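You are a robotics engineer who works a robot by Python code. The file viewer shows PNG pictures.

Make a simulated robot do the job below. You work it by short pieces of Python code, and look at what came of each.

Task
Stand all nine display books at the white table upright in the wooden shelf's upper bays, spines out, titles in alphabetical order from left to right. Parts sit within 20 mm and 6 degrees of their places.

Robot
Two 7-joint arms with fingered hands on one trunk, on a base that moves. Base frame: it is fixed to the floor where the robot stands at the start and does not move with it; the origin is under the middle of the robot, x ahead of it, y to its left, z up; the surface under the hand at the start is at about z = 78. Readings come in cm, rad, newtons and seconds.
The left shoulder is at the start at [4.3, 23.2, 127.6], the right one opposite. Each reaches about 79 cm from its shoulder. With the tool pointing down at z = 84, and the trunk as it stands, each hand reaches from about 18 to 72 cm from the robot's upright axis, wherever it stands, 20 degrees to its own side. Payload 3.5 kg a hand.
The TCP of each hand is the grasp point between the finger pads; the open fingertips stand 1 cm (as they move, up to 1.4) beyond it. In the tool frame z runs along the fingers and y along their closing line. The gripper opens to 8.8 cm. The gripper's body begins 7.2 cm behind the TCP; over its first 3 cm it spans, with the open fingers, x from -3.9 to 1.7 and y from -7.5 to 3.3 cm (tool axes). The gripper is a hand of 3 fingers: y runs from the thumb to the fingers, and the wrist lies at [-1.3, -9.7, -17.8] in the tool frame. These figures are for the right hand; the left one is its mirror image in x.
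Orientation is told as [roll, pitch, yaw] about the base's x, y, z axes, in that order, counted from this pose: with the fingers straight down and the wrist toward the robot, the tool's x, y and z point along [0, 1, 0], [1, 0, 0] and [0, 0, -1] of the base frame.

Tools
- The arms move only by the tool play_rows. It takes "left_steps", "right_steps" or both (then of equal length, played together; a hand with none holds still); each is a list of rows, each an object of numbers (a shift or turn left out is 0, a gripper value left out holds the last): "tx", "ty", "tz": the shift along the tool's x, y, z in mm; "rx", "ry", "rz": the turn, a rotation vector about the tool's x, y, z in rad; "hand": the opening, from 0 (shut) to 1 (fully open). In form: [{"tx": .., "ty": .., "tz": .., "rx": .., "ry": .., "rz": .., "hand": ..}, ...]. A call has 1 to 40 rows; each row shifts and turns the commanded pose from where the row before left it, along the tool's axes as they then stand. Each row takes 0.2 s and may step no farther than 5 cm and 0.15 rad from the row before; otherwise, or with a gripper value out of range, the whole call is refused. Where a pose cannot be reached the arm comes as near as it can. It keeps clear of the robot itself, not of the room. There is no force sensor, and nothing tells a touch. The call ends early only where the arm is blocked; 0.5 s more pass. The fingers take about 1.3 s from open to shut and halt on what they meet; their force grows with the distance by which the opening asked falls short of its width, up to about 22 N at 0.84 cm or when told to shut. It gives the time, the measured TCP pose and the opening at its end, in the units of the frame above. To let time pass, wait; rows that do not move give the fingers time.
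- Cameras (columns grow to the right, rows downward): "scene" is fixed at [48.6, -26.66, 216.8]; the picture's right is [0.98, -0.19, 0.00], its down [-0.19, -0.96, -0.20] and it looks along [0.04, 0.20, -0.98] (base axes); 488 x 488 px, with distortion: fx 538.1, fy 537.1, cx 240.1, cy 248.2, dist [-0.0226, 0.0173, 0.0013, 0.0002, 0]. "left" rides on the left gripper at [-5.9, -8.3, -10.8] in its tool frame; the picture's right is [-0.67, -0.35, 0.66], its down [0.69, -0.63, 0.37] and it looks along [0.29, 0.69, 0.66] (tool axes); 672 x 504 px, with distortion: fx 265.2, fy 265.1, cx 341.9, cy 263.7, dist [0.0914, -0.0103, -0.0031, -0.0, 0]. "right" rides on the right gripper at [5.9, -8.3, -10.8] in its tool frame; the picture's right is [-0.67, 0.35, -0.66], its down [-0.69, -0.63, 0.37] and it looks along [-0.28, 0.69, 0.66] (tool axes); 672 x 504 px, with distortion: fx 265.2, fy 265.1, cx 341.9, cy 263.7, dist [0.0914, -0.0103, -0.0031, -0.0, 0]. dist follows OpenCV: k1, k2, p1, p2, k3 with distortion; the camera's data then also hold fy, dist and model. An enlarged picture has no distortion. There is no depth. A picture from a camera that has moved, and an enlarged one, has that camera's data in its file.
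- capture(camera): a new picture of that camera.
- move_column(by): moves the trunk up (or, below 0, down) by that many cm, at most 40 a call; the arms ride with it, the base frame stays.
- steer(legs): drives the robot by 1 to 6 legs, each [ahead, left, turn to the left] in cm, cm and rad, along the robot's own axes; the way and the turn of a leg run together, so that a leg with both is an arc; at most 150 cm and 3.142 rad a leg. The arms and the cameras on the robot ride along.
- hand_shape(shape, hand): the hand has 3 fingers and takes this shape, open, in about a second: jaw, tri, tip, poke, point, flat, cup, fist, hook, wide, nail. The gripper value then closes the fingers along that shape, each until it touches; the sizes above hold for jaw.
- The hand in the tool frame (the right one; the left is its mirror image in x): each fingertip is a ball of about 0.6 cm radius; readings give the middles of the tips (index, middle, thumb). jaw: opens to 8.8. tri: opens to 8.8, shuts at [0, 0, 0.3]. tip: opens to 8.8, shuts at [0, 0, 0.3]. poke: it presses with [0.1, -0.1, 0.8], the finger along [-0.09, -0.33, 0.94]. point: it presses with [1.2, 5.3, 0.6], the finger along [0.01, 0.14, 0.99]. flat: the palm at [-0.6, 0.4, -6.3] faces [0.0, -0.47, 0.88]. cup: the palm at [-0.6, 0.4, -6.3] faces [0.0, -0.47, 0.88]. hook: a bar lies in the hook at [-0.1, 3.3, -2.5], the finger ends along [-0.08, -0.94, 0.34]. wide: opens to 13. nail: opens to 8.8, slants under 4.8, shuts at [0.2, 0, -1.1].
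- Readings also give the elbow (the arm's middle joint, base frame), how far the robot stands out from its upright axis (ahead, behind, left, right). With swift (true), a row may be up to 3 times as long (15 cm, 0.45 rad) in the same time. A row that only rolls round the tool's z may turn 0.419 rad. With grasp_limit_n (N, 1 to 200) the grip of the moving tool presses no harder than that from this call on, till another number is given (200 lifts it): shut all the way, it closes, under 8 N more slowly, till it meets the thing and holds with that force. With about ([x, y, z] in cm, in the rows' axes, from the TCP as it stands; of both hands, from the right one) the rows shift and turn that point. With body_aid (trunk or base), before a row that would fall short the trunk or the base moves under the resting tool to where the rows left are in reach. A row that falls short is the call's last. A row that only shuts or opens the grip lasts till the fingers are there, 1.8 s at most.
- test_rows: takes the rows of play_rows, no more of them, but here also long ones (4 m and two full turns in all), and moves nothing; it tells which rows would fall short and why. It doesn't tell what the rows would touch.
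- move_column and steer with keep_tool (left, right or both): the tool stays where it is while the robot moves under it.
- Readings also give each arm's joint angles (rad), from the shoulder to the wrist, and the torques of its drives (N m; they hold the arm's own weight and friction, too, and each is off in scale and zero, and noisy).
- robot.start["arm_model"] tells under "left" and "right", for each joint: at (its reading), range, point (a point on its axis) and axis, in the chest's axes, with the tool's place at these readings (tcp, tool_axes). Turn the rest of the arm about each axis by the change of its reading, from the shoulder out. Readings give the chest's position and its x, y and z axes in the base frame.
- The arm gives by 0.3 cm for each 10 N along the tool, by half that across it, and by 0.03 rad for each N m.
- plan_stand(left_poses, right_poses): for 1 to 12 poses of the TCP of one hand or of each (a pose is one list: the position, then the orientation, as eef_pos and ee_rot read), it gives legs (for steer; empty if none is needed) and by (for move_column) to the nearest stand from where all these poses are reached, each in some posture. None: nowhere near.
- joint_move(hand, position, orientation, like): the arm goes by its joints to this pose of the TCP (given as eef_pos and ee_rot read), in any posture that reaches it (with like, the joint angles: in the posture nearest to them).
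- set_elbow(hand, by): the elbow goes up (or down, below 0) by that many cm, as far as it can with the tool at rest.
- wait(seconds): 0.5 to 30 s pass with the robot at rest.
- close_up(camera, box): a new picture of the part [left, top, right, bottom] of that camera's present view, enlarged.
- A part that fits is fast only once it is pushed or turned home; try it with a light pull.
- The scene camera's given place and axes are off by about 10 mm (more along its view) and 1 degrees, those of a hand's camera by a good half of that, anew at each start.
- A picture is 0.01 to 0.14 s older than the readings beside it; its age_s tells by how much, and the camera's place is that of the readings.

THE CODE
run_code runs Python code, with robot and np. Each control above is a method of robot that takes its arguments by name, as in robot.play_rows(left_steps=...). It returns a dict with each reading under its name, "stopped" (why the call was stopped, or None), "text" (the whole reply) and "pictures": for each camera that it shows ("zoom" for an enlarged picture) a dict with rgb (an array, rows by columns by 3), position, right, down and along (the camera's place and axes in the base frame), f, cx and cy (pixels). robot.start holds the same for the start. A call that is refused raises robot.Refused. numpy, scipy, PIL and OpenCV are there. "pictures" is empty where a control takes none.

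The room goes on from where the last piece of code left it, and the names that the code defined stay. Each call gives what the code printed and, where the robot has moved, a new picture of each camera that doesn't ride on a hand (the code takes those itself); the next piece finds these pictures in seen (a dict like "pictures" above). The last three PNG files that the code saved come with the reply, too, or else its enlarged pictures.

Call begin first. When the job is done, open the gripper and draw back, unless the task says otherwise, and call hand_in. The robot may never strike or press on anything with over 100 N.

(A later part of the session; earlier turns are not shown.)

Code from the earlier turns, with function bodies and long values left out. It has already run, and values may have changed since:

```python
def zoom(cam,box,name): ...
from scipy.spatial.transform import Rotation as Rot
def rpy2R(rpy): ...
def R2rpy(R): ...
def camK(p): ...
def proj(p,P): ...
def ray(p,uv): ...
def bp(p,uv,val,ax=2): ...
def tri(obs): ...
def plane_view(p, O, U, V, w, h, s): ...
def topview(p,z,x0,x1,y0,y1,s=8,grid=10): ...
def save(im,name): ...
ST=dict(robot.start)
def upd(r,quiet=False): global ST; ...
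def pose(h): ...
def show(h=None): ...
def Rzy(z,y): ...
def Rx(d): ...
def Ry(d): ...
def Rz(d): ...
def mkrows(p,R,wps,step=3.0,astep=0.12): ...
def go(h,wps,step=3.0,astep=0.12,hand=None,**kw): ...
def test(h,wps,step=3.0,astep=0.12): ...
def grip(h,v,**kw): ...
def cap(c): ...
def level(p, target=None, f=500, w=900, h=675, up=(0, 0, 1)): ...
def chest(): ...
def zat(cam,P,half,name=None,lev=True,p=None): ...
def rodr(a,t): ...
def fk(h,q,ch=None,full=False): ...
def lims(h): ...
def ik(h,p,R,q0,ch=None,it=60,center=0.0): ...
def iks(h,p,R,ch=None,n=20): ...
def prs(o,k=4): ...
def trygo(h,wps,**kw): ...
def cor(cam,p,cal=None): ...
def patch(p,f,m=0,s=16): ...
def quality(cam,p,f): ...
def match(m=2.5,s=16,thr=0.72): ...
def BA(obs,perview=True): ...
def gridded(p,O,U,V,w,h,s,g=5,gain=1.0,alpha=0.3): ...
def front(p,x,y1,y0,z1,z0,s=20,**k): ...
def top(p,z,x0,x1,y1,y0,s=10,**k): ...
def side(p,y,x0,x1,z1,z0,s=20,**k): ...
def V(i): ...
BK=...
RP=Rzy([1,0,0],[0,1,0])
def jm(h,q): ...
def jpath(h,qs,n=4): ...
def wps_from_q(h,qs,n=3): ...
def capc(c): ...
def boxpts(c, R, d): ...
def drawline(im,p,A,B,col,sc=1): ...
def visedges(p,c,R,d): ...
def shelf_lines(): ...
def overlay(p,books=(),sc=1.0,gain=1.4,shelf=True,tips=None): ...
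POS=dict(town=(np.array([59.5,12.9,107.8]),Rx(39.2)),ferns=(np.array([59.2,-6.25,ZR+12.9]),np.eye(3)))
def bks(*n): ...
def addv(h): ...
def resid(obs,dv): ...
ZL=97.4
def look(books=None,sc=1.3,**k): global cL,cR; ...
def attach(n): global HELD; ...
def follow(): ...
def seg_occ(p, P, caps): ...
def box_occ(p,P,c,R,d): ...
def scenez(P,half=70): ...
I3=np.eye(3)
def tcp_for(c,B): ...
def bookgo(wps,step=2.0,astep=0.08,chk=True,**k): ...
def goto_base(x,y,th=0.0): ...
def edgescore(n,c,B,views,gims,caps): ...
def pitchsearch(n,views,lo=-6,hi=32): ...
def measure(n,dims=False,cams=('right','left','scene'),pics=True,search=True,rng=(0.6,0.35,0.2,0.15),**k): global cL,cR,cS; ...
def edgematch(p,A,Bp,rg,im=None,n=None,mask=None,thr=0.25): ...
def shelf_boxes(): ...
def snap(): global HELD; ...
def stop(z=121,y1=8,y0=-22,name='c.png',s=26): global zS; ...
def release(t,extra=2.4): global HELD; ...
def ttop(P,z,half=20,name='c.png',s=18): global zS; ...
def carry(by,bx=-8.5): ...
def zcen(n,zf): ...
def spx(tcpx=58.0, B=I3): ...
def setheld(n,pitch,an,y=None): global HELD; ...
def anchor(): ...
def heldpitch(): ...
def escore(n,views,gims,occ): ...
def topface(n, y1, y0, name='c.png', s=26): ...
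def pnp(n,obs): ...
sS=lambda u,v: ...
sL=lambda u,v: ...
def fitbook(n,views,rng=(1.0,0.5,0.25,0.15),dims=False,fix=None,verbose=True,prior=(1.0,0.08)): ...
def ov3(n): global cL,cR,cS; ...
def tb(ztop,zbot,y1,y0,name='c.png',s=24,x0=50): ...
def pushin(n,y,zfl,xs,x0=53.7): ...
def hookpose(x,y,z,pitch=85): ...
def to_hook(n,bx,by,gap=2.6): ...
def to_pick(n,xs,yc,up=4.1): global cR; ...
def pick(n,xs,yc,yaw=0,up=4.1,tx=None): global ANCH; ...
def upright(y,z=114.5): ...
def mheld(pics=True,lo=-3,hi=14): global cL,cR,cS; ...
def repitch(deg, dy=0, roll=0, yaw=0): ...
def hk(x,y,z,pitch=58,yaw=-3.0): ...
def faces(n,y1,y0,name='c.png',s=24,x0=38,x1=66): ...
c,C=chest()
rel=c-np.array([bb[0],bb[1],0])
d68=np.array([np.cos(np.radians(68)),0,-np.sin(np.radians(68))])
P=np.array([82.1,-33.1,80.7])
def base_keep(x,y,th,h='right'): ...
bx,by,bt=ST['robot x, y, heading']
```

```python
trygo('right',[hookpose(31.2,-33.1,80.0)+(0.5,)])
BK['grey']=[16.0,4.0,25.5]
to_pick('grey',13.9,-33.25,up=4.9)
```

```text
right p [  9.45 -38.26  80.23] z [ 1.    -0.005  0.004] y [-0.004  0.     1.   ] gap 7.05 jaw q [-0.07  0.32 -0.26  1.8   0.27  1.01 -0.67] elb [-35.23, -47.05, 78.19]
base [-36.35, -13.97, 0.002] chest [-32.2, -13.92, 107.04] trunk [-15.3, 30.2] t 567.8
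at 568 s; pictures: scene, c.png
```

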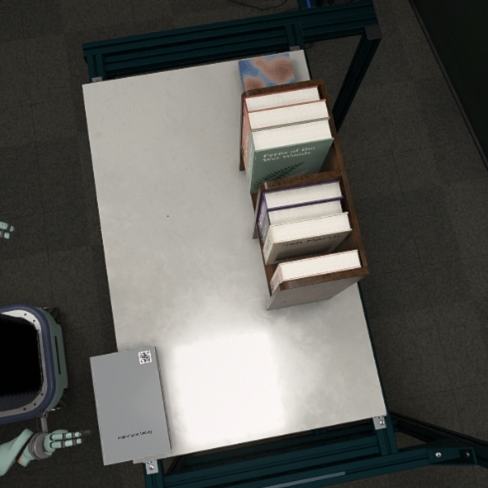

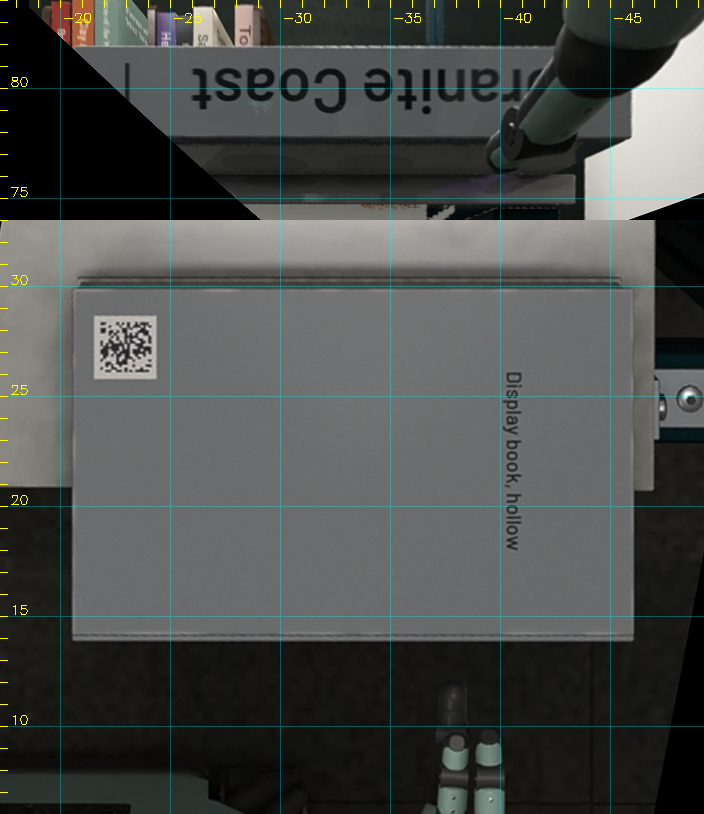

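```python
BK['grey']=[16.0,4.05,25.5]
pick('grey',13.85,-33.3,0,up=4.9,tx=18.45)
carry(15,bx=-9.5)
upright(6.6,118)
mheld()
```

```text
3.4 [[0.39, 2.43, 0.3], [-0.89, 2.45, 0.26], [-0.03, -2.49, 0.12]] [18.6, -37.9, 80.04]
grey c [ 12.75 -33.42  85.65] rpy deg [87.84  0.9   0.11] d [16.    4.05 25.5 ] shift [-0.03  0.01 -0.17] [-1.9  0.5  0.2] n [60, 60, 119] inl 0.97
 in hand: spine centre [ 4.64 -0.28 -4.75] pitch -0.1
3.25 [[0.52, 2.15, 0.3], [-0.91, 2.35, 0.31], [-0.07, -2.58, 0.17]] anchor [4.75030185 4.59986141] [4.75690859 4.64175446]
right p [ 16.17 -34.94 113.78] z [ 1.    -0.002 -0.   ] y [0.    0.001 1.   ] gap 3.24 jaw q [ 0.3  -0.08  0.07  2.22  0.24 -0.18 -0.24] elb [-23.8, -35.42, 85.69]
base [-36.35, -13.97, 0.002] chest [-35.42, -13.79, 115.41] trunk [-23.2, 22.3] t 578.0
right p [ 43.29  -6.78 113.96] z [ 1.    -0.008  0.002] y [-0.002 -0.001  1.   ] gap 3.19 jaw q [ 0.3  -0.08  0.07  2.23  0.24 -0.18 -0.23] elb [3.12, -6.81, 85.86]
base [-9.49, 14.57, -0.01] chest [-8.17, 14.53, 115.58] trunk [-23.2, 22.3] t 581.1
search 7.9 [(316, [0.8, 8.2, -0.3]), (317, [0.7, 8.3, -0.4]), (314, [0.7, 8.5, -0.5])]
grey c [ 39.77   6.25 113.93] rpy [ 0.73  8.33 -0.4 ] in-hand pitch 8.5 anchor [4.59 4.69] y -0.19 low z near 101.29 far 98.97 top z near 126.52 far 124.20
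at 586 s; pictures: scene, a.png, b.png
```

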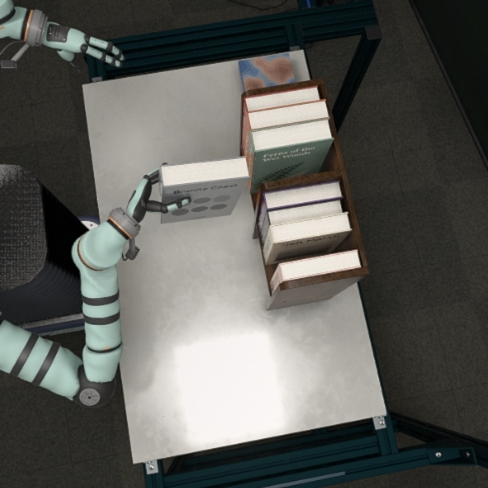

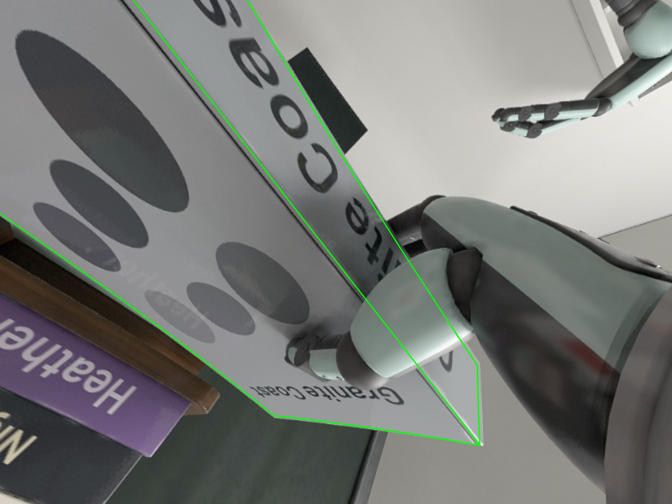

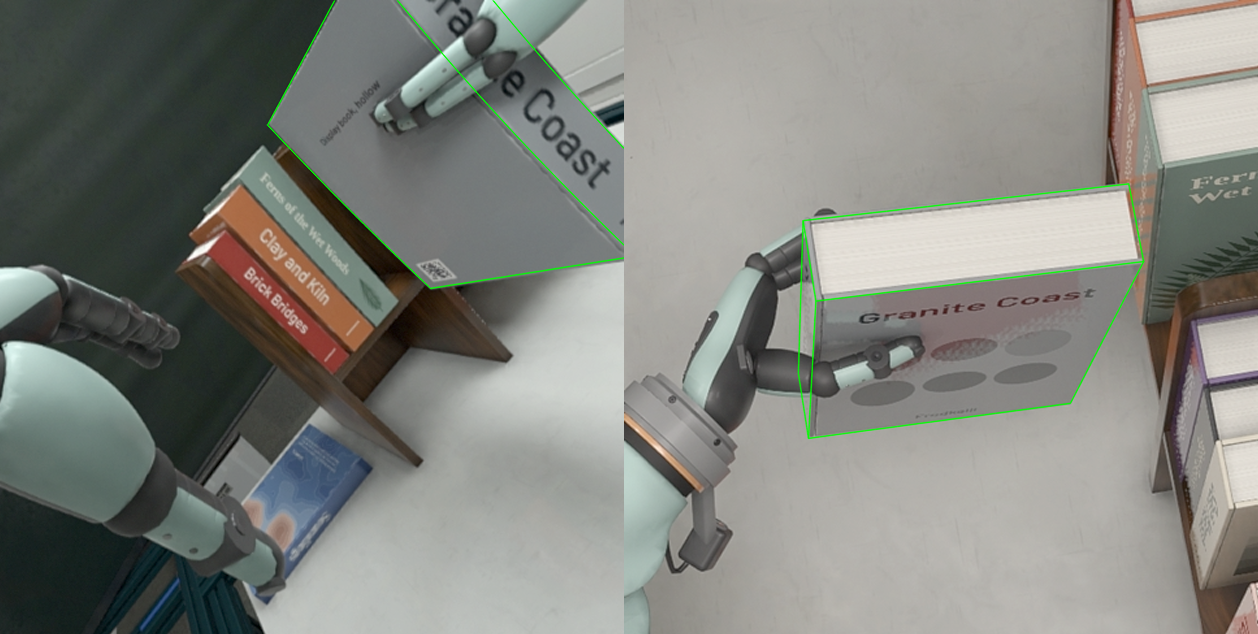

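```python
z0=zcen('grey',ZL)
bookgo([([41.1,6.27,z0+3.1],Ry(5),0.5)],astep=0.02)
mheld(lo=-2,hi=6,pics=False);show('right')
print(boxpts(*POS['grey'],BK['grey']).round(2))
faces('grey',17,-7)
```

```text
search 8.5 [(318, [-1.5, 5.4, 0.0]), (333, [-1.6, 5.5, 0.0]), (347, [-1.6, 5.9, 0.2])]
grey c [ 40.93   6.1  113.26] rpy [-1.63  5.95  0.18] in-hand pitch 9.1 anchor [4.54 4.82] y -0.34 low z near 100.64 far 98.98 top z near 125.99 far 124.33
right p [ 45.94   6.51 117.57] z [0.998 0.009 0.055] y [-0.008  1.    -0.008] gap 3.13 jaw q [ 0.96  0.82 -0.51  2.22  0.62 -0.94 -0.54] elb [19.23, -26.44, 103.69]
base [-9.5, 14.56, -0.01] chest [-8.05, 14.43, 115.43] trunk [-23.2, 22.3] t 588.0
[[ 39.62   3.71 100.64]
 [ 42.26   4.44 125.99]
 [ 39.6    7.76 100.53]
 [ 42.24   8.49 125.88]
 [ 55.54   3.76  98.98]
 [ 58.18   4.49 124.33]
 [ 55.51   7.81  98.87]
 [ 58.15   8.54 124.22]]
at 588 s; pictures: scene, c.png
```

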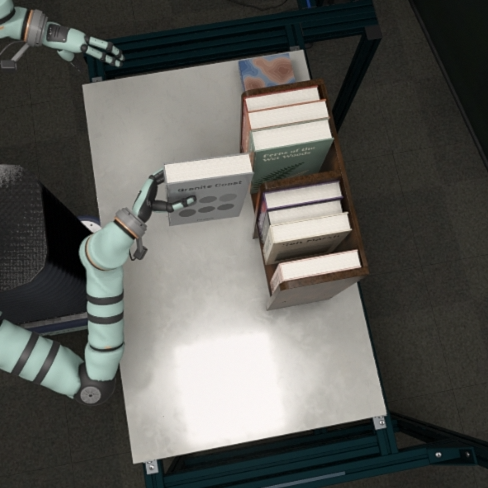

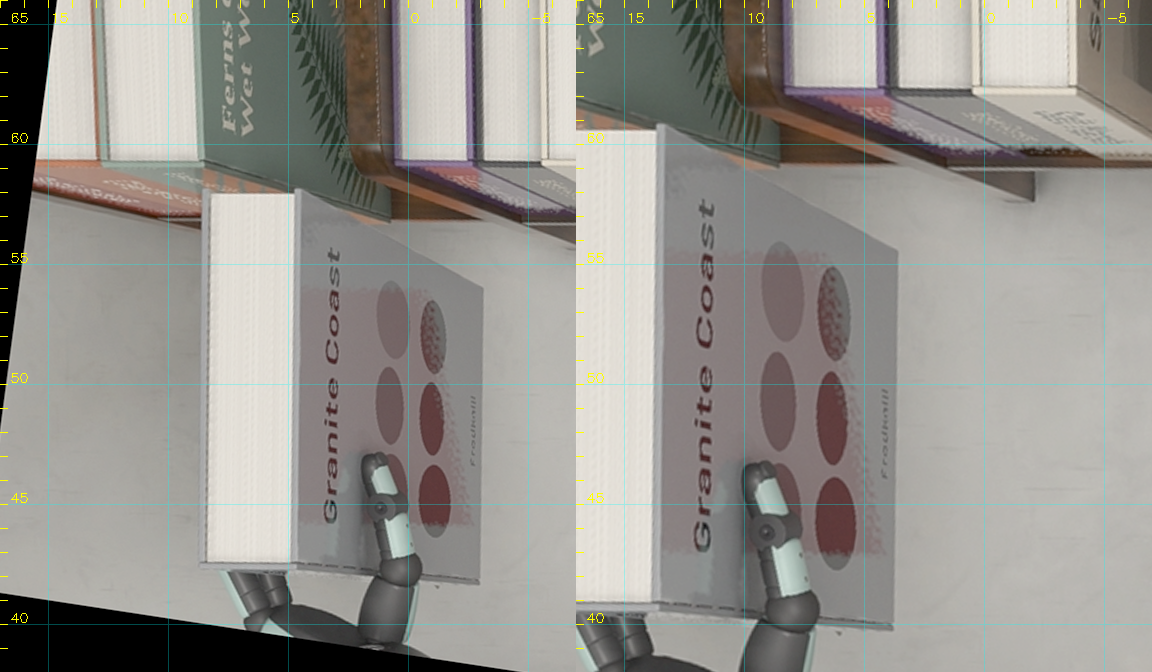

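```python
c,B=POS['grey'];POS['grey']=(np.array([c[0],6.22,c[2]]),Rz(-0.45)@Rx(-1.9)@Ry(5.9));attach('grey')
bookgo([([41.0,6.3,z0+3.1],Rx(0.2)@Ry(5.7),0.4)],astep=0.012)
show('right');print(POS['grey'][0],Rot.from_matrix(POS['grey'][1]).as_euler('xyz',degrees=True))
faces('grey',17,-7)
```

```text
right p [ 45.97   6.51 117.56] z [0.998 0.016 0.061] y [-0.017  1.     0.021] gap 3.13 jaw q [ 0.94  0.81 -0.5   2.21  0.59 -0.9  -0.53] elb [18.82, -26.73, 103.06]
base [-9.5, 14.56, -0.01] chest [-8.05, 14.44, 115.43] trunk [-23.2, 22.3] t 589.3
[ 40.98663097   6.30108743 113.21357859] [-0.23420577  5.58297293  0.0347411 ]
at 589 s; pictures: scene, c.png
```

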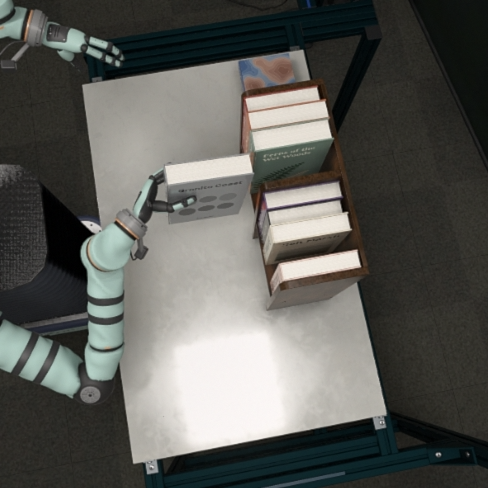

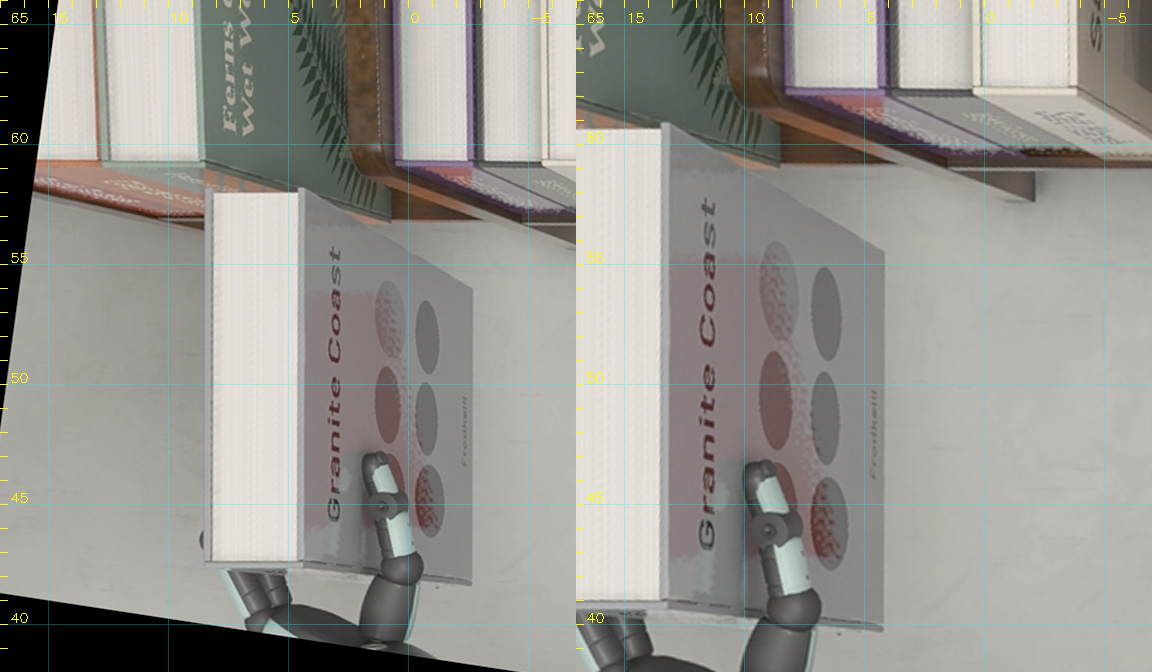

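```python
bookgo([([47.0,6.27,z0+3.0],Rx(-0.2)@Ry(5.6),0.45)],astep=0.012)
show('right');print(POS['grey'][0],Rot.from_matrix(POS['grey'][1]).as_euler('xyz',degrees=True))
faces('grey',17,-7,x0=42,x1=70)
```

```text
right p [ 51.92   6.55 117.54] z [0.998 0.016 0.061] y [-0.017  1.     0.021] gap 3.13 jaw q [ 1.03  0.8  -0.56  1.97  0.6  -0.71 -0.64] elb [20.65, -25.44, 105.09]
base [-9.5, 14.56, -0.01] chest [-8.02, 14.44, 115.43] trunk [-23.2, 22.3] t 592.5
[ 46.93663097   6.34108743 113.19357859] [-0.23420577  5.58297293  0.0347411 ]
at 593 s; pictures: scene, c.png
```

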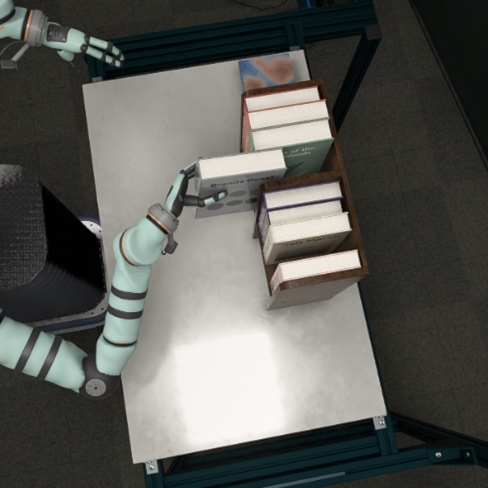

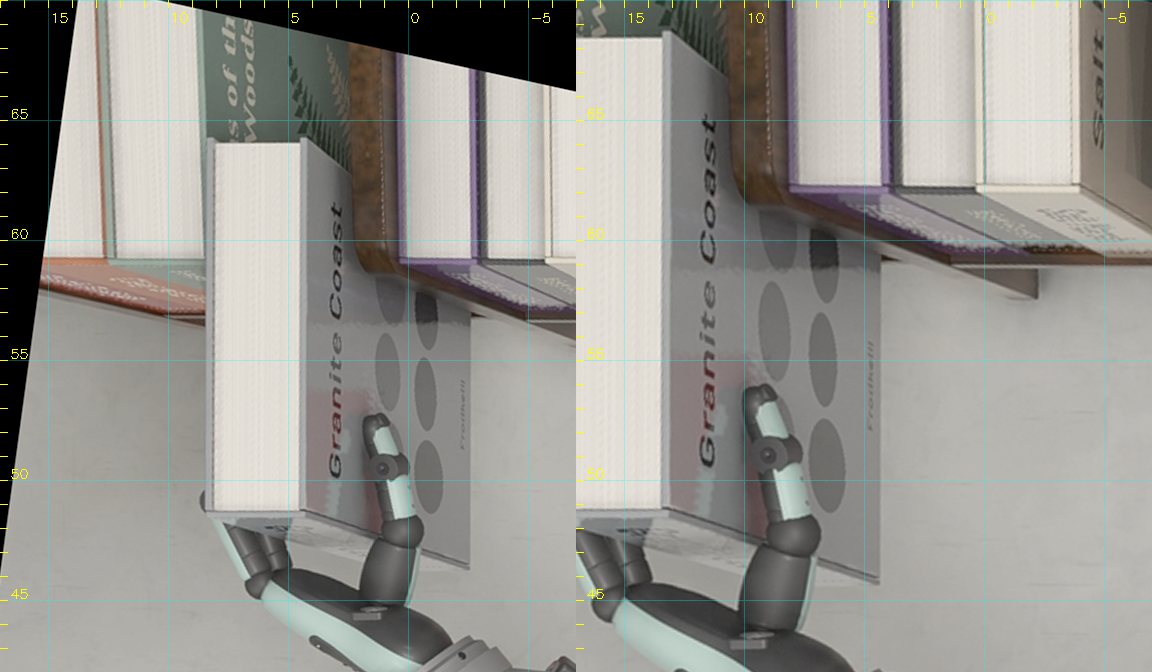

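```python
repitch(0.6,roll=0.4)
bookgo([([spx(57.5,Ry(3.5)),6.3,z0+2.2],Ry(3.5),0.6),([spx(57.9),6.3,z0+0.7],I3,0.4),([spx(57.9),6.3,z0-0.1],I3,0.25)],astep=0.015)
show('right');print(POS['grey'][0],Rot.from_matrix(POS['grey'][1]).as_euler('xyz',degrees=True))
ov3('grey');tb(ZL+25.5,ZL,20,-5)
```

```text
est [ 46.89   6.37 113.24] [0.17 6.18 0.08]
right p [ 57.99   6.4  114.84] z [0.986 0.019 0.165] y [-0.022  1.     0.019] gap 3.13 jaw q [ 1.04  0.71 -0.61  1.69  0.44 -0.37 -0.83] elb [21.13, -23.33, 103.85]
base [-9.5, 14.56, -0.01] chest [-8.03, 14.44, 115.44] trunk [-23.2, 22.3] t 596.7
[ 53.4397962    6.20751048 110.04129355] [0.15564763 0.1666494  0.24345336]
at 597 s; pictures: scene, a.png, b.png, c.png
```

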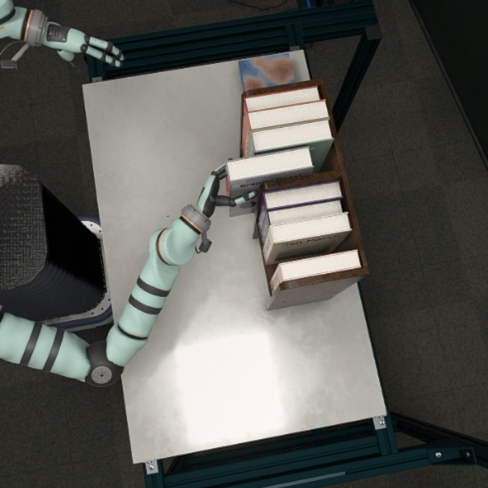

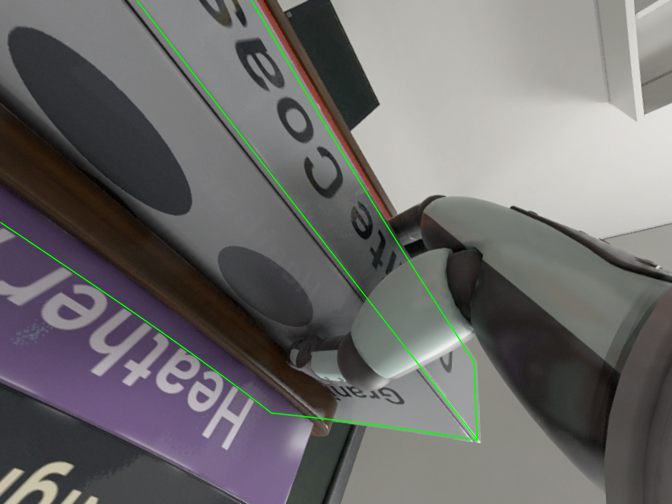

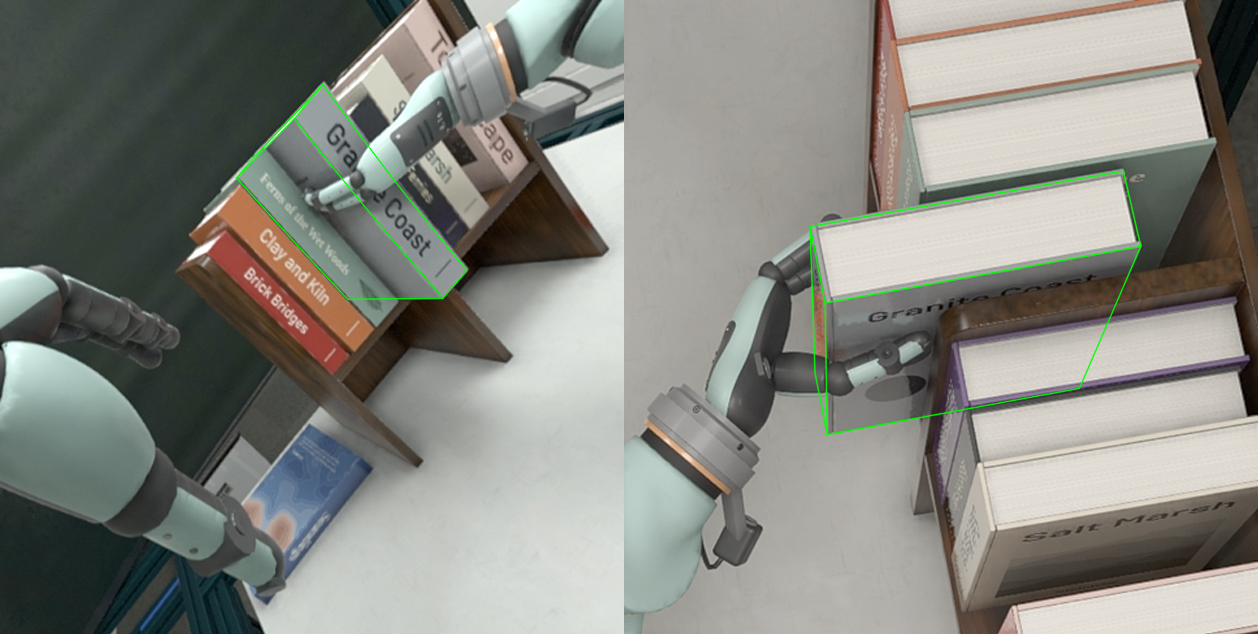

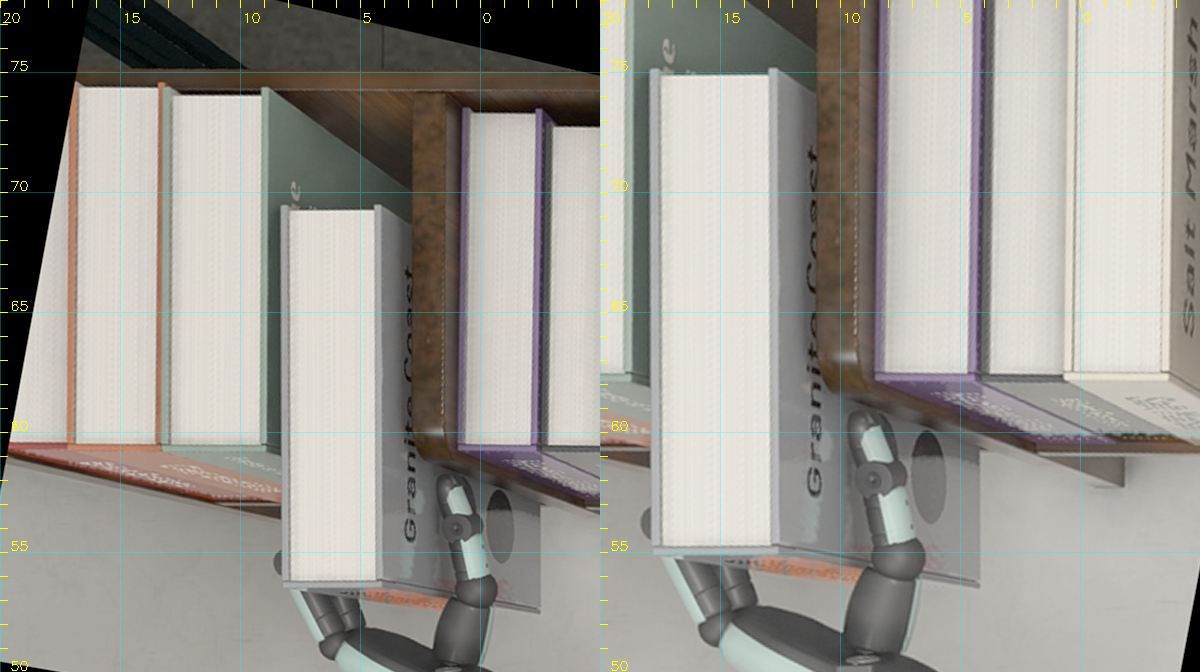

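```python
release(4.05,2.0)
pushin('grey',6.25,ZL,58.8,x0=53.45)
tb(ZL+25.5,ZL,20,-5)
```

```text
pushed to [57.76, 6.21, 102.3]
at 608 s; pictures: scene, c.png
```

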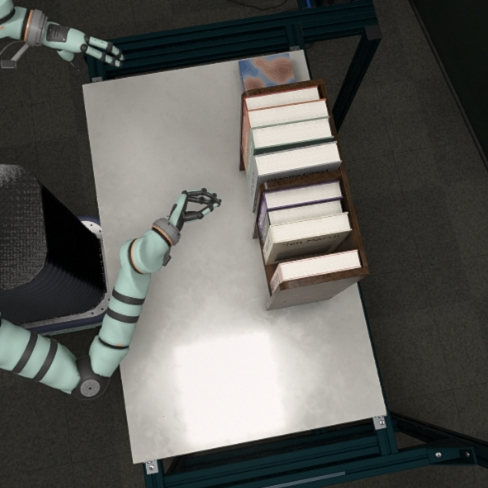

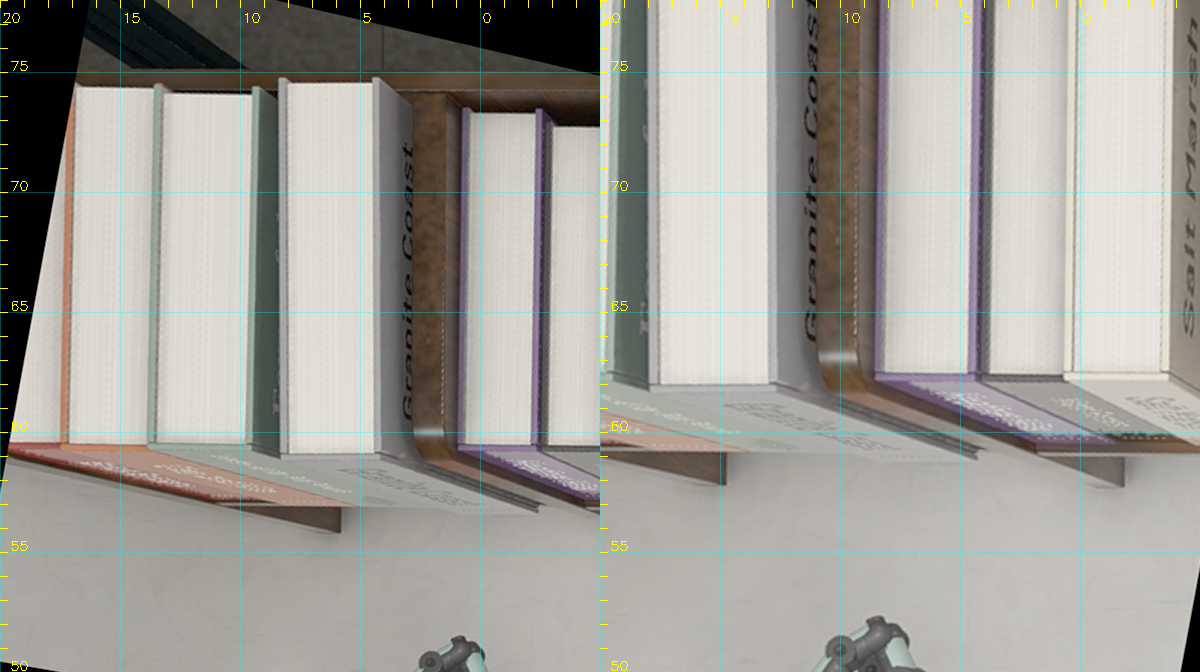

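```python
POS['grey']=(np.array([58.9,6.3,z0]),I3)
RPm=Rzy([1,0,0],[0,-1,0])
for th in (-50,):
    ch=(np.array([-4,32.5,0])+Rz(th)@rel,Rz(th)@C)
    for nm,Rr in [('fingers left',Ry(68)@RP),('fingers right',Ry(68)@RPm)]:
        print(nm);prs(iks('left',[81.5,40,80],Rr,ch,24),6)
        print(' near');prs(iks('left',[60,40,80],Ry(17)@Rr,ch,16),5)
show()
```

```text
fingers left
   m 0.83 [ 1.31  0.48  1.54  0.95 -1.15 -1.41  1.97] elb [45. 26. 95.]
   m 0.83 [ 1.34  0.48  1.6   0.95  1.14  1.37 -1.97] elb [45. 26. 96.]
   m 0.61 [ 1.5   1.39 -1.89  0.95 -2.2   1.52 -0.99] elb [ 51.  42. 108.]
   m 0.00 [ 1.76  1.28 -2.49  0.94  2.1  -1.27  2.95] elb [ 51.  39. 111.]
 near
   m 0.41 [ 1.77  0.06  2.08  1.9   0.97  1.08 -2.38] elb [ 35.  13. 103.]
   m 0.36 [ 1.45  1.78 -1.71  1.91 -2.36  1.94 -0.83] elb [ 47.  52. 113.]
   m 0.30 [ 1.49 -0.05  1.75  1.9  -1.23 -1.47  1.4 ] elb [33. 15. 95.]
   m 0.27 [ 1.21  1.78 -1.44  1.91  2.07 -2.   -2.68] elb [ 47.  53. 112.]
   m 0.17 [-0.74  2.34  0.24  1.79 -1.81  1.46 -0.66] elb [ 46.  45. 119.]
fingers right
   m 0.63 [ 0.82  1.56 -1.11  0.71 -0.62  1.06  0.93] elb [ 49.  51. 105.]
   m 0.61 [ 0.59  1.12  0.52  0.7   1.76 -1.6  -1.21] elb [47. 49. 96.]
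   m 0.41 [1.29 0.93 2.   0.71 1.95 1.89 0.26] elb [ 50.  38. 100.]
   m 0.27 [ 1.34  1.55 -2.11  0.71 -2.54 -1.06 -1.9 ] elb [ 50.  48. 108.]
 near
   m 0.70 [-0.32  1.08  0.67  1.75  2.11 -1.48 -0.56] elb [36. 65. 95.]
   m 0.62 [-0.48  1.24  0.61  1.74 -1.62  1.23  1.77] elb [ 36.  66. 100.]
   m 0.39 [ 0.58  2.12 -1.28  1.79 -0.01  0.65  0.93] elb [ 42.  57. 119.]
   m 0.18 [ 1.93  0.83  2.34  1.77 -0.81 -1.92 -2.26] elb [ 48.  28. 113.]
left p [ 32.69  34.1  119.47] z [ 0.453 -0.164 -0.877] y [ 0.833 -0.274  0.481] gap 8.76 jaw q [ 0.39  2.19  0.23  2.45 -2.07  0.72 -2.05] elb [-2.32, 62.48, 133.67]
right p [ 50.93   6.5  103.47] z [ 0.985 -0.001 -0.175] y [-0.     1.    -0.006] gap 0.03 jaw q [ 0.83  0.74 -0.63  1.95  0.58 -0.71 -0.65] elb [17.03, -25.38, 99.59]
base [-9.5, 14.56, -0.01] chest [-8.06, 14.56, 115.56] trunk [-23.2, 22.3] t 607.9
at 608 s; pictures: none, as the robot has not moved
```

```python
assert trygo('right',[([43,-8,106],Ry(20)@RP,3)])
goto_base(-20,32.5)
def hl(x,y,z,pitch=68,yaw=3.0): return ([x,y,z],Rz(yaw)@Ry(pitch)@RPm)
b=ST['robot x, y, heading']
tgt=hl(b[0]+51,b[1]+23,103,55,0)
o=iks('left',*tgt,None,24);prs(o,8)
for m,q,e in o[:3]:
    print(q.round(2));jpath('left',[q],8)
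```

```text
m 0.47 [ 0.85  1.31 -0.49  1.99  1.94 -1.12 -0.7 ] elb [  0.  82. 112.]
   m 0.45 [ 1.39  1.54 -1.23  2.01 -1.43  0.7   1.86] elb [ -0.  83. 122.]
   m 0.09 [-0.76  2.43  0.69  1.87 -0.24  0.38  1.08] elb [ -1.  76. 132.]
   m 0.05 [-1.05  2.33  1.06  1.86  2.59 -0.46 -1.42] elb [ -1.  79. 128.]
   m 0.05 [ 2.36 -0.06  2.47  2.    1.29  2.   -0.67] elb [ 10.  41. 130.]
[ 0.85  1.31 -0.49  1.99  1.94 -1.12 -0.7 ]
[ 20.  48. 121.] [ 0.19 -0.67 -0.72] [ 0.96 -0.03  0.27] [-13.  82. 131.] [  7.  61. 130.]
[ 20.  47. 127.] [ 0.06 -0.98 -0.21] [ 1.    0.07 -0.05] [-12.  84. 128.] [  9.  64. 130.]
[ 23.  50. 133.] [ 0.14 -0.91  0.38] [ 0.92 -0.02 -0.39] [-10.  85. 125.] [ 11.  65. 129.]
[ 28.  56. 135.] [ 0.41 -0.53  0.74] [ 0.75 -0.26 -0.61] [ -9.  85. 122.] [ 13.  67. 127.]
[ 34.  62. 130.] [ 0.74 -0.07  0.67] [ 0.53 -0.56 -0.64] [ -7.  85. 119.] [ 15.  67. 125.]
[ 37.  64. 121.] [0.95 0.22 0.22] [ 0.3  -0.81 -0.5 ] [ -4.  85. 116.] [ 17.  67. 123.]
[ 37.  61. 110.] [ 0.9   0.22 -0.37] [ 0.12 -0.96 -0.26] [ -2.  84. 114.] [ 20.  66. 121.]
[ 31.  55. 103.] [ 0.57  0.   -0.82] [ 0. -1.  0.] [  0.  82. 112.] [ 22.  65. 118.]

[ 1.39  1.54 -1.23  2.01 -1.43  0.7   1.86]
[ 23.  54. 120.] [ 0.38 -0.53 -0.76] [0.93 0.24 0.29] [-13.  82. 131.] [  7.  62. 130.]
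[ 25.  55. 121.] [ 0.42 -0.78 -0.46] [ 0.83  0.53 -0.15] [-13.  83. 129.] [  9.  64. 129.]
[ 27.  57. 121.] [ 0.57 -0.81 -0.13] [ 0.58  0.51 -0.64] [-11.  84. 127.] [ 11.  66. 128.]
[ 30.  59. 119.] [ 0.76 -0.65  0.06] [ 0.24  0.19 -0.95] [-10.  84. 125.] [ 13.  67. 126.]
[ 32.  59. 115.] [ 0.92 -0.39  0.03] [-0.07 -0.25 -0.97] [ -8.  85. 123.] [ 15.  68. 124.]
[ 33.  59. 111.] [ 0.97 -0.16 -0.2 ] [-0.25 -0.66 -0.71] [ -5.  84. 122.] [ 18.  67. 122.]
[ 32.  57. 107.] [ 0.85 -0.02 -0.53] [-0.23 -0.92 -0.33] [ -3.  84. 122.] [ 20.  66. 120.]
[ 31.  55. 103.] [ 0.57  0.   -0.82] [ 0. -1.  0.] [ -0.  83. 122.] [ 22.  65. 118.]

[-0.76  2.43  0.69  1.87 -0.24  0.38  1.08]
[ 22.  51. 118.] [ 0.26 -0.48 -0.84] [0.96 0.15 0.22] [-12.  80. 134.] [  8.  60. 130.]
[ 23.  51. 117.] [ 0.23 -0.74 -0.64] [ 0.87  0.44 -0.21] [-11.  79. 135.] [ 10.  60. 129.]
[ 25.  51. 116.] [ 0.35 -0.85 -0.38] [ 0.56  0.52 -0.64] [-10.  78. 135.] [ 12.  61. 128.]
[ 27.  52. 115.] [ 0.58 -0.79 -0.21] [ 0.13  0.34 -0.93] [ -8.  78. 135.] [ 14.  62. 127.]
[ 29.  53. 112.] [ 0.8  -0.57 -0.18] [-0.25 -0.04 -0.97] [ -6.  77. 134.] [ 17.  62. 125.]
[ 30.  54. 110.] [ 0.9  -0.29 -0.32] [-0.43 -0.5  -0.75] [ -4.  77. 134.] [ 19.  63. 123.]
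[ 31.  55. 106.] [ 0.82 -0.07 -0.57] [-0.34 -0.86 -0.38] [ -2.  77. 133.] [ 20.  64. 121.]
[ 31.  55. 103.] [ 0.57  0.   -0.82] [ 0. -1.  0.] [ -1.  76. 132.] [ 22.  65. 118.]
at 612 s; pictures: scene
```

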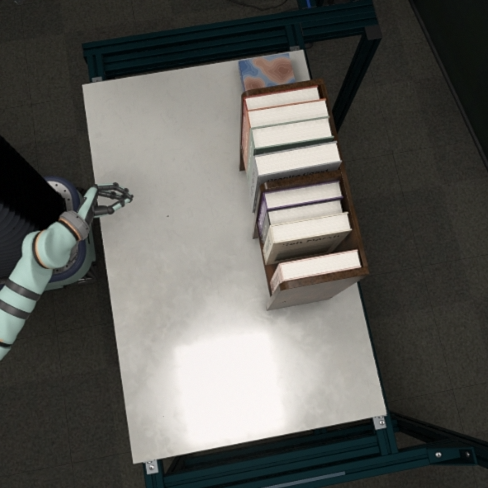

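```python
w=wps_from_q('left',[o[0][1]],10)
t=test('left',w);print(t)
if 'would fall short' not in t: go('left',w,step=3,astep=0.12)
show()
```

```text
every row is in reach
left fingertips at the last pose, as now bent (base frame): [[31.0, 49.9, 102.5], [32.2, 49.8, 103.3], [31.3, 59.8, 102.9]]
left p [ 31.07  54.73 103.04] z [ 0.572  0.003 -0.82 ] y [ 0.001 -1.    -0.003] gap 8.76 jaw q [ 1.12  1.49 -0.88  2.02  2.01 -0.85 -0.82] elb [-0.23, 82.86, 117.93]
right p [ 32.63   9.93 106.02] z [ 0.94   0.01  -0.342] y [-0.009  1.     0.003] gap 0.03 jaw q [ 0.59  1.43 -0.44  2.23  1.05 -0.45 -0.67] elb [-3.99, -20.48, 111.94]
base [-19.87, 31.87, 0.001] chest [-18.64, 31.84, 115.46] trunk [-23.1, 22.3] t 622.4
at 622 s; pictures: scene
```

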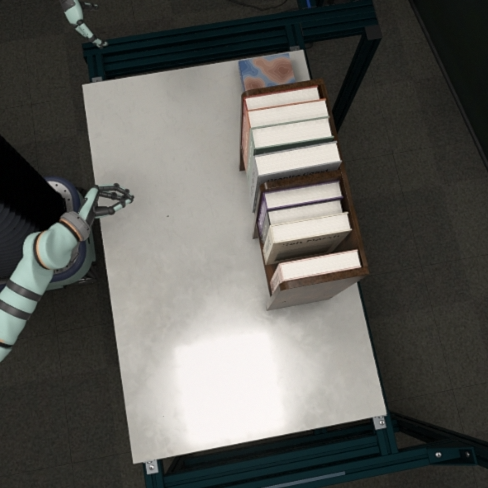

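```python
upd(robot.move_column(by=-8))
bt=ST['robot x, y, heading'][2]
upd(robot.steer(legs=[[0,0,float(np.radians(-50)-bt)]]))
goto_base(-8,32.5,np.radians(-50));goto_base(-4.3,32.5,np.radians(-50));show()
P=np.array([81.3,39.6,79.9])
w=[hl(50,22.5,94,55,-30),hl(56,34,92,60,-10),hl(66,39.6,90,66),hl(*(P-5*d68),68)]
print(test('left',w+[hl(*P,68),hl(62,39.6,79.9,85)]))
```

```text
left p [46.23  7.69 95.06] z [ 0.369 -0.438 -0.82 ] y [-0.768 -0.641 -0.003] gap 8.76 jaw q [ 0.93  1.54 -0.51  2.14  1.99 -0.95 -0.7 ] elb [49.23, 49.89, 107.61]
right p [ 12.69 -22.12  97.95] z [ 0.611 -0.713 -0.344] y [0.76  0.65  0.002] gap 0.03 jaw q [ 0.6   1.64 -0.39  2.36  0.75 -0.35 -0.3 ] elb [-34.37, -14.79, 108.0]
base [-4.18, 32.47, -0.874] chest [-1.08, 28.79, 106.71] trunk [-15.1, 30.4] t 630.0
every row is in reach
left fingertips at the last pose, as now bent (base frame): [[61.8, 34.6, 79.7], [63.2, 34.6, 79.7], [61.8, 44.5, 79.8]]
at 630 s; pictures: scene
```

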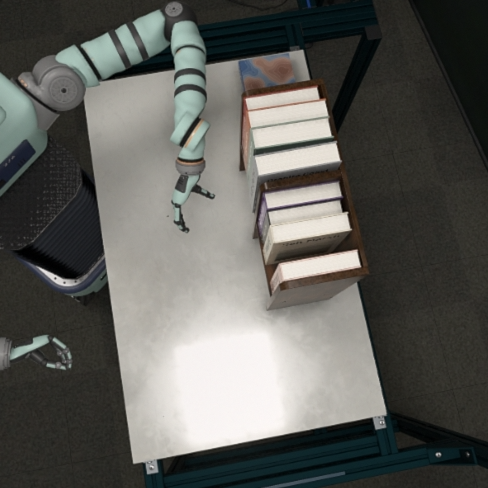

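```python
go('left',w,step=2.5,astep=0.1);show('left')
cL=capc('left');save(overlay(cL,bks('blue'),1.3,tips='left'),'a.png');ttop([72,40],81.2,15,s=22)
```

```text
left p [79.5  39.5  84.52] z [ 0.377  0.017 -0.926] y [ 0.047 -0.999  0.001] gap 8.76 jaw q [ 0.28  1.3   0.34  1.02  2.04 -1.39 -1.  ] elb [45.31, 55.62, 98.6]
base [-4.2, 32.48, -0.874] chest [-1.01, 28.96, 106.74] trunk [-15.1, 30.4] t 636.3
at 636 s; pictures: scene, a.png, c.png
```

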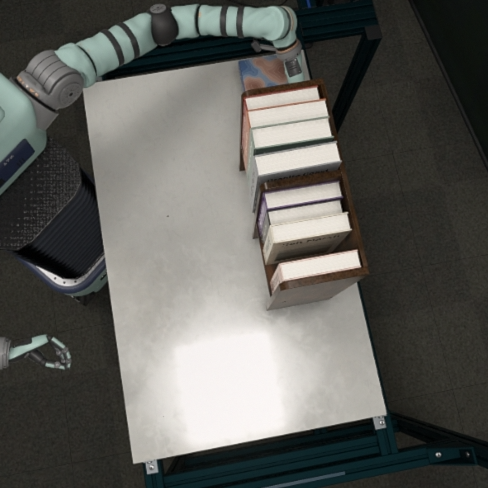

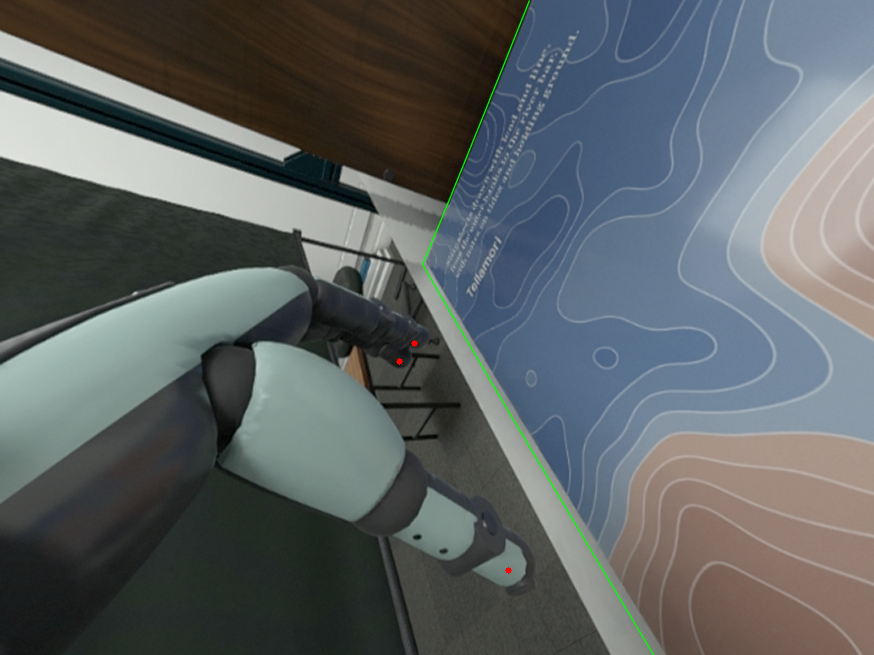

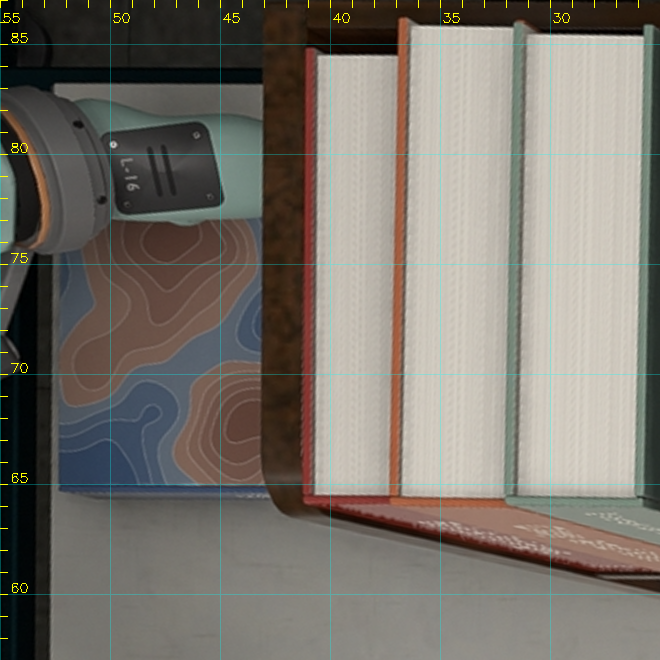

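```python
P=np.array([81.3,39.4,79.9])
trygo('left',[hl(*P,68)+(0.9,)]);print(ST['left_eef_pos'],ST['left_fingertips'],ST['left_joint torques'])
trygo('left',[hl(77,39.4,79.9,68)+(0.7,),hl(69,39.4,79.8,82)+(0.9,),hl(59,39.4,79.8,85,2.6)+(0.9,)]);print(ST['left_eef_pos'],ST['left_fingertips'],ST['left_joint torques'])
show('left');ttop([52,39],81.2,16,s=22)
```

```text
[81.36, 39.52, 79.94] [[-0.42, 4.8, 0.13], [0.89, 4.93, 0.33], [0.01, -5.07, 0.11]] [6.17, 15.16, 4.14, 2.53, 0.24, 0.23, 0.03]
[58.84, 39.31, 79.92] [[-0.42, 4.8, 0.13], [0.89, 4.93, 0.33], [0.01, -5.07, 0.11]] [0.51, 10.12, 5.72, 0.58, 0.26, 0.16, -0.02]
left p [58.84 39.31 79.92] z [ 0.088  0.007 -0.996] y [ 0.042 -0.999 -0.003] gap 8.17 jaw q [-0.44  1.14  0.65  1.83  2.09 -1.29 -0.56] elb [35.08, 66.35, 97.94]
base [-4.2, 32.48, -0.874] chest [-1.19, 28.97, 106.75] trunk [-15.1, 30.4] t 644.4
at 644 s; pictures: scene, c.png
```

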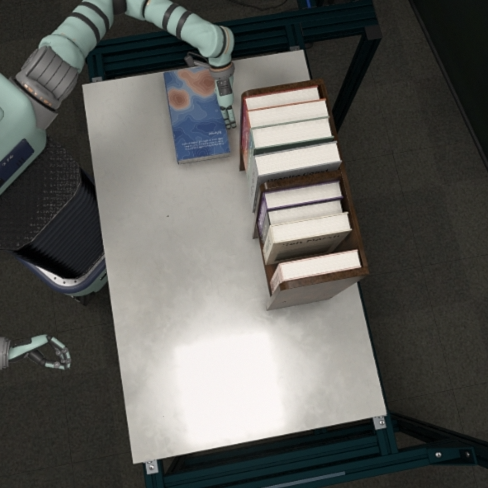

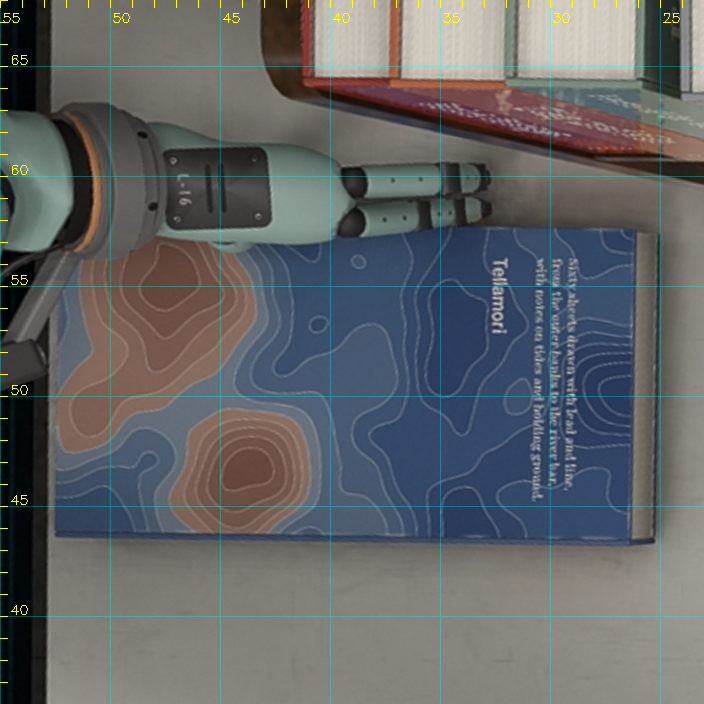

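```python
go('left',[hl(59.8,39.4,80.0,85,2.6)+(0.6,)])
base_keep(-17,32.5,np.radians(-50),'left');show('left')
assert trygo('left',[hl(44,39.4,79.9,85,3.0)+(0.9,),hl(44.8,39.4,80.0,85,3.0)+(0.6,)])
base_keep(-31,32.5,np.radians(-50),'left');show('left')
assert trygo('left',[hl(31.2,39.4,79.9,85,3.0)+(0.8,)])
show('left');ttop([24,39],81.2,16,s=22)
```

```text
left p [59.71 39.54 80.  ] z [ 0.089  0.005 -0.996] y [ 0.051 -0.999  0.   ] gap 8.17 jaw q [ 0.15  1.3   0.28  1.1   2.25 -1.51 -0.8 ] elb [31.1, 57.81, 98.13]
base [-17.0, 32.06, -0.868] chest [-13.96, 29.0, 106.81] trunk [-15.1, 30.4] t 650.2
left p [44.87 39.4  80.03] z [ 0.084  0.003 -0.996] y [ 0.046 -0.999  0.001] gap 8.17 jaw q [ 0.09  1.3   0.31  1.17  2.25 -1.47 -0.78] elb [16.81, 58.8, 98.14]
base [-31.05, 32.8, -0.877] chest [-27.87, 29.47, 106.75] trunk [-15.1, 30.4] t 658.1
left p [31.02 39.61 79.89] z [ 0.086  0.006 -0.996] y [ 0.058 -0.998 -0.001] gap 8.0 jaw q [-0.48  1.14  0.66  1.88  2.06 -1.25 -0.52] elb [7.72, 67.14, 98.38]
base [-31.03, 32.8, -0.877] chest [-27.89, 29.6, 106.8] trunk [-15.1, 30.4] t 662.2
at 662 s; pictures: scene, c.png
```

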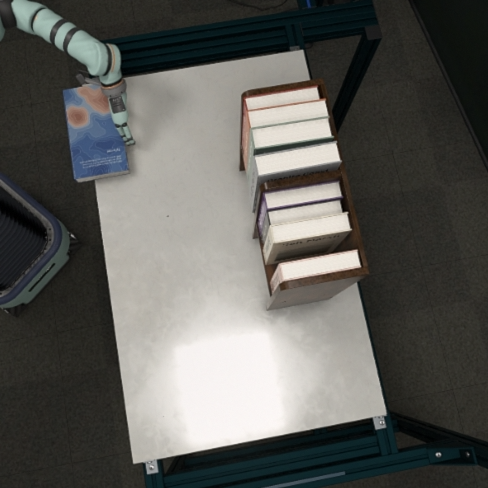

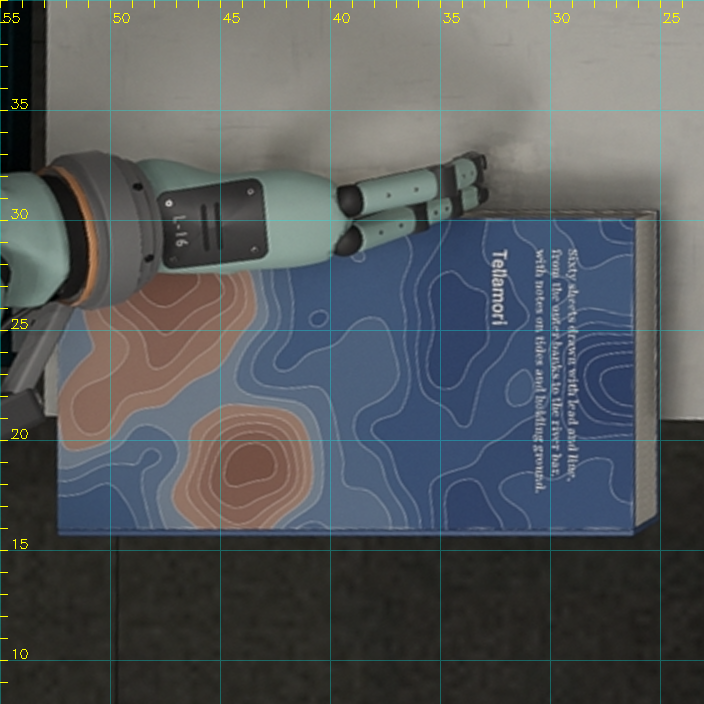

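```python
import inspect
show()
print(BK)
```

```text
left p [31.02 39.61 79.89] z [ 0.086  0.006 -0.996] y [ 0.058 -0.998 -0.001] gap 8.0 jaw q [-0.48  1.14  0.66  1.88  2.06 -1.25 -0.52] elb [7.72, 67.14, 98.38]
right p [-14.21 -21.45  97.91] z [ 0.607 -0.716 -0.346] y [0.764 0.646 0.002] gap 0.03 jaw q [ 0.61  1.64 -0.4   2.35  0.76 -0.35 -0.3 ] elb [-60.76, -13.9, 107.97]
base [-31.03, 32.8, -0.877] chest [-27.89, 29.6, 106.8] trunk [-15.1, 30.4] t 662.2
{'red': [14.8, 3.28, 22.95], 'orange': [15.5, 3.9, 24.95], 'ferns': [15.1, 4.35, 25.75], 'grey': [16.0, 4.05, 25.5], 'purple': [14.95, 3.35, 22.5], 'black': [14.4, 3.07, 21.9], 'cream': [15.0, 3.5, 23.45], 'blue': [np.float64(14.243167448899705), np.float64(3.097783344880591), np.float64(26.562514928166177)], 'town': [np.float64(14.823037962646733), np.float64(3.4157891236076092), np.float64(24.07483015983771)]}
at 662 s; pictures: none, as the robot has not moved
```

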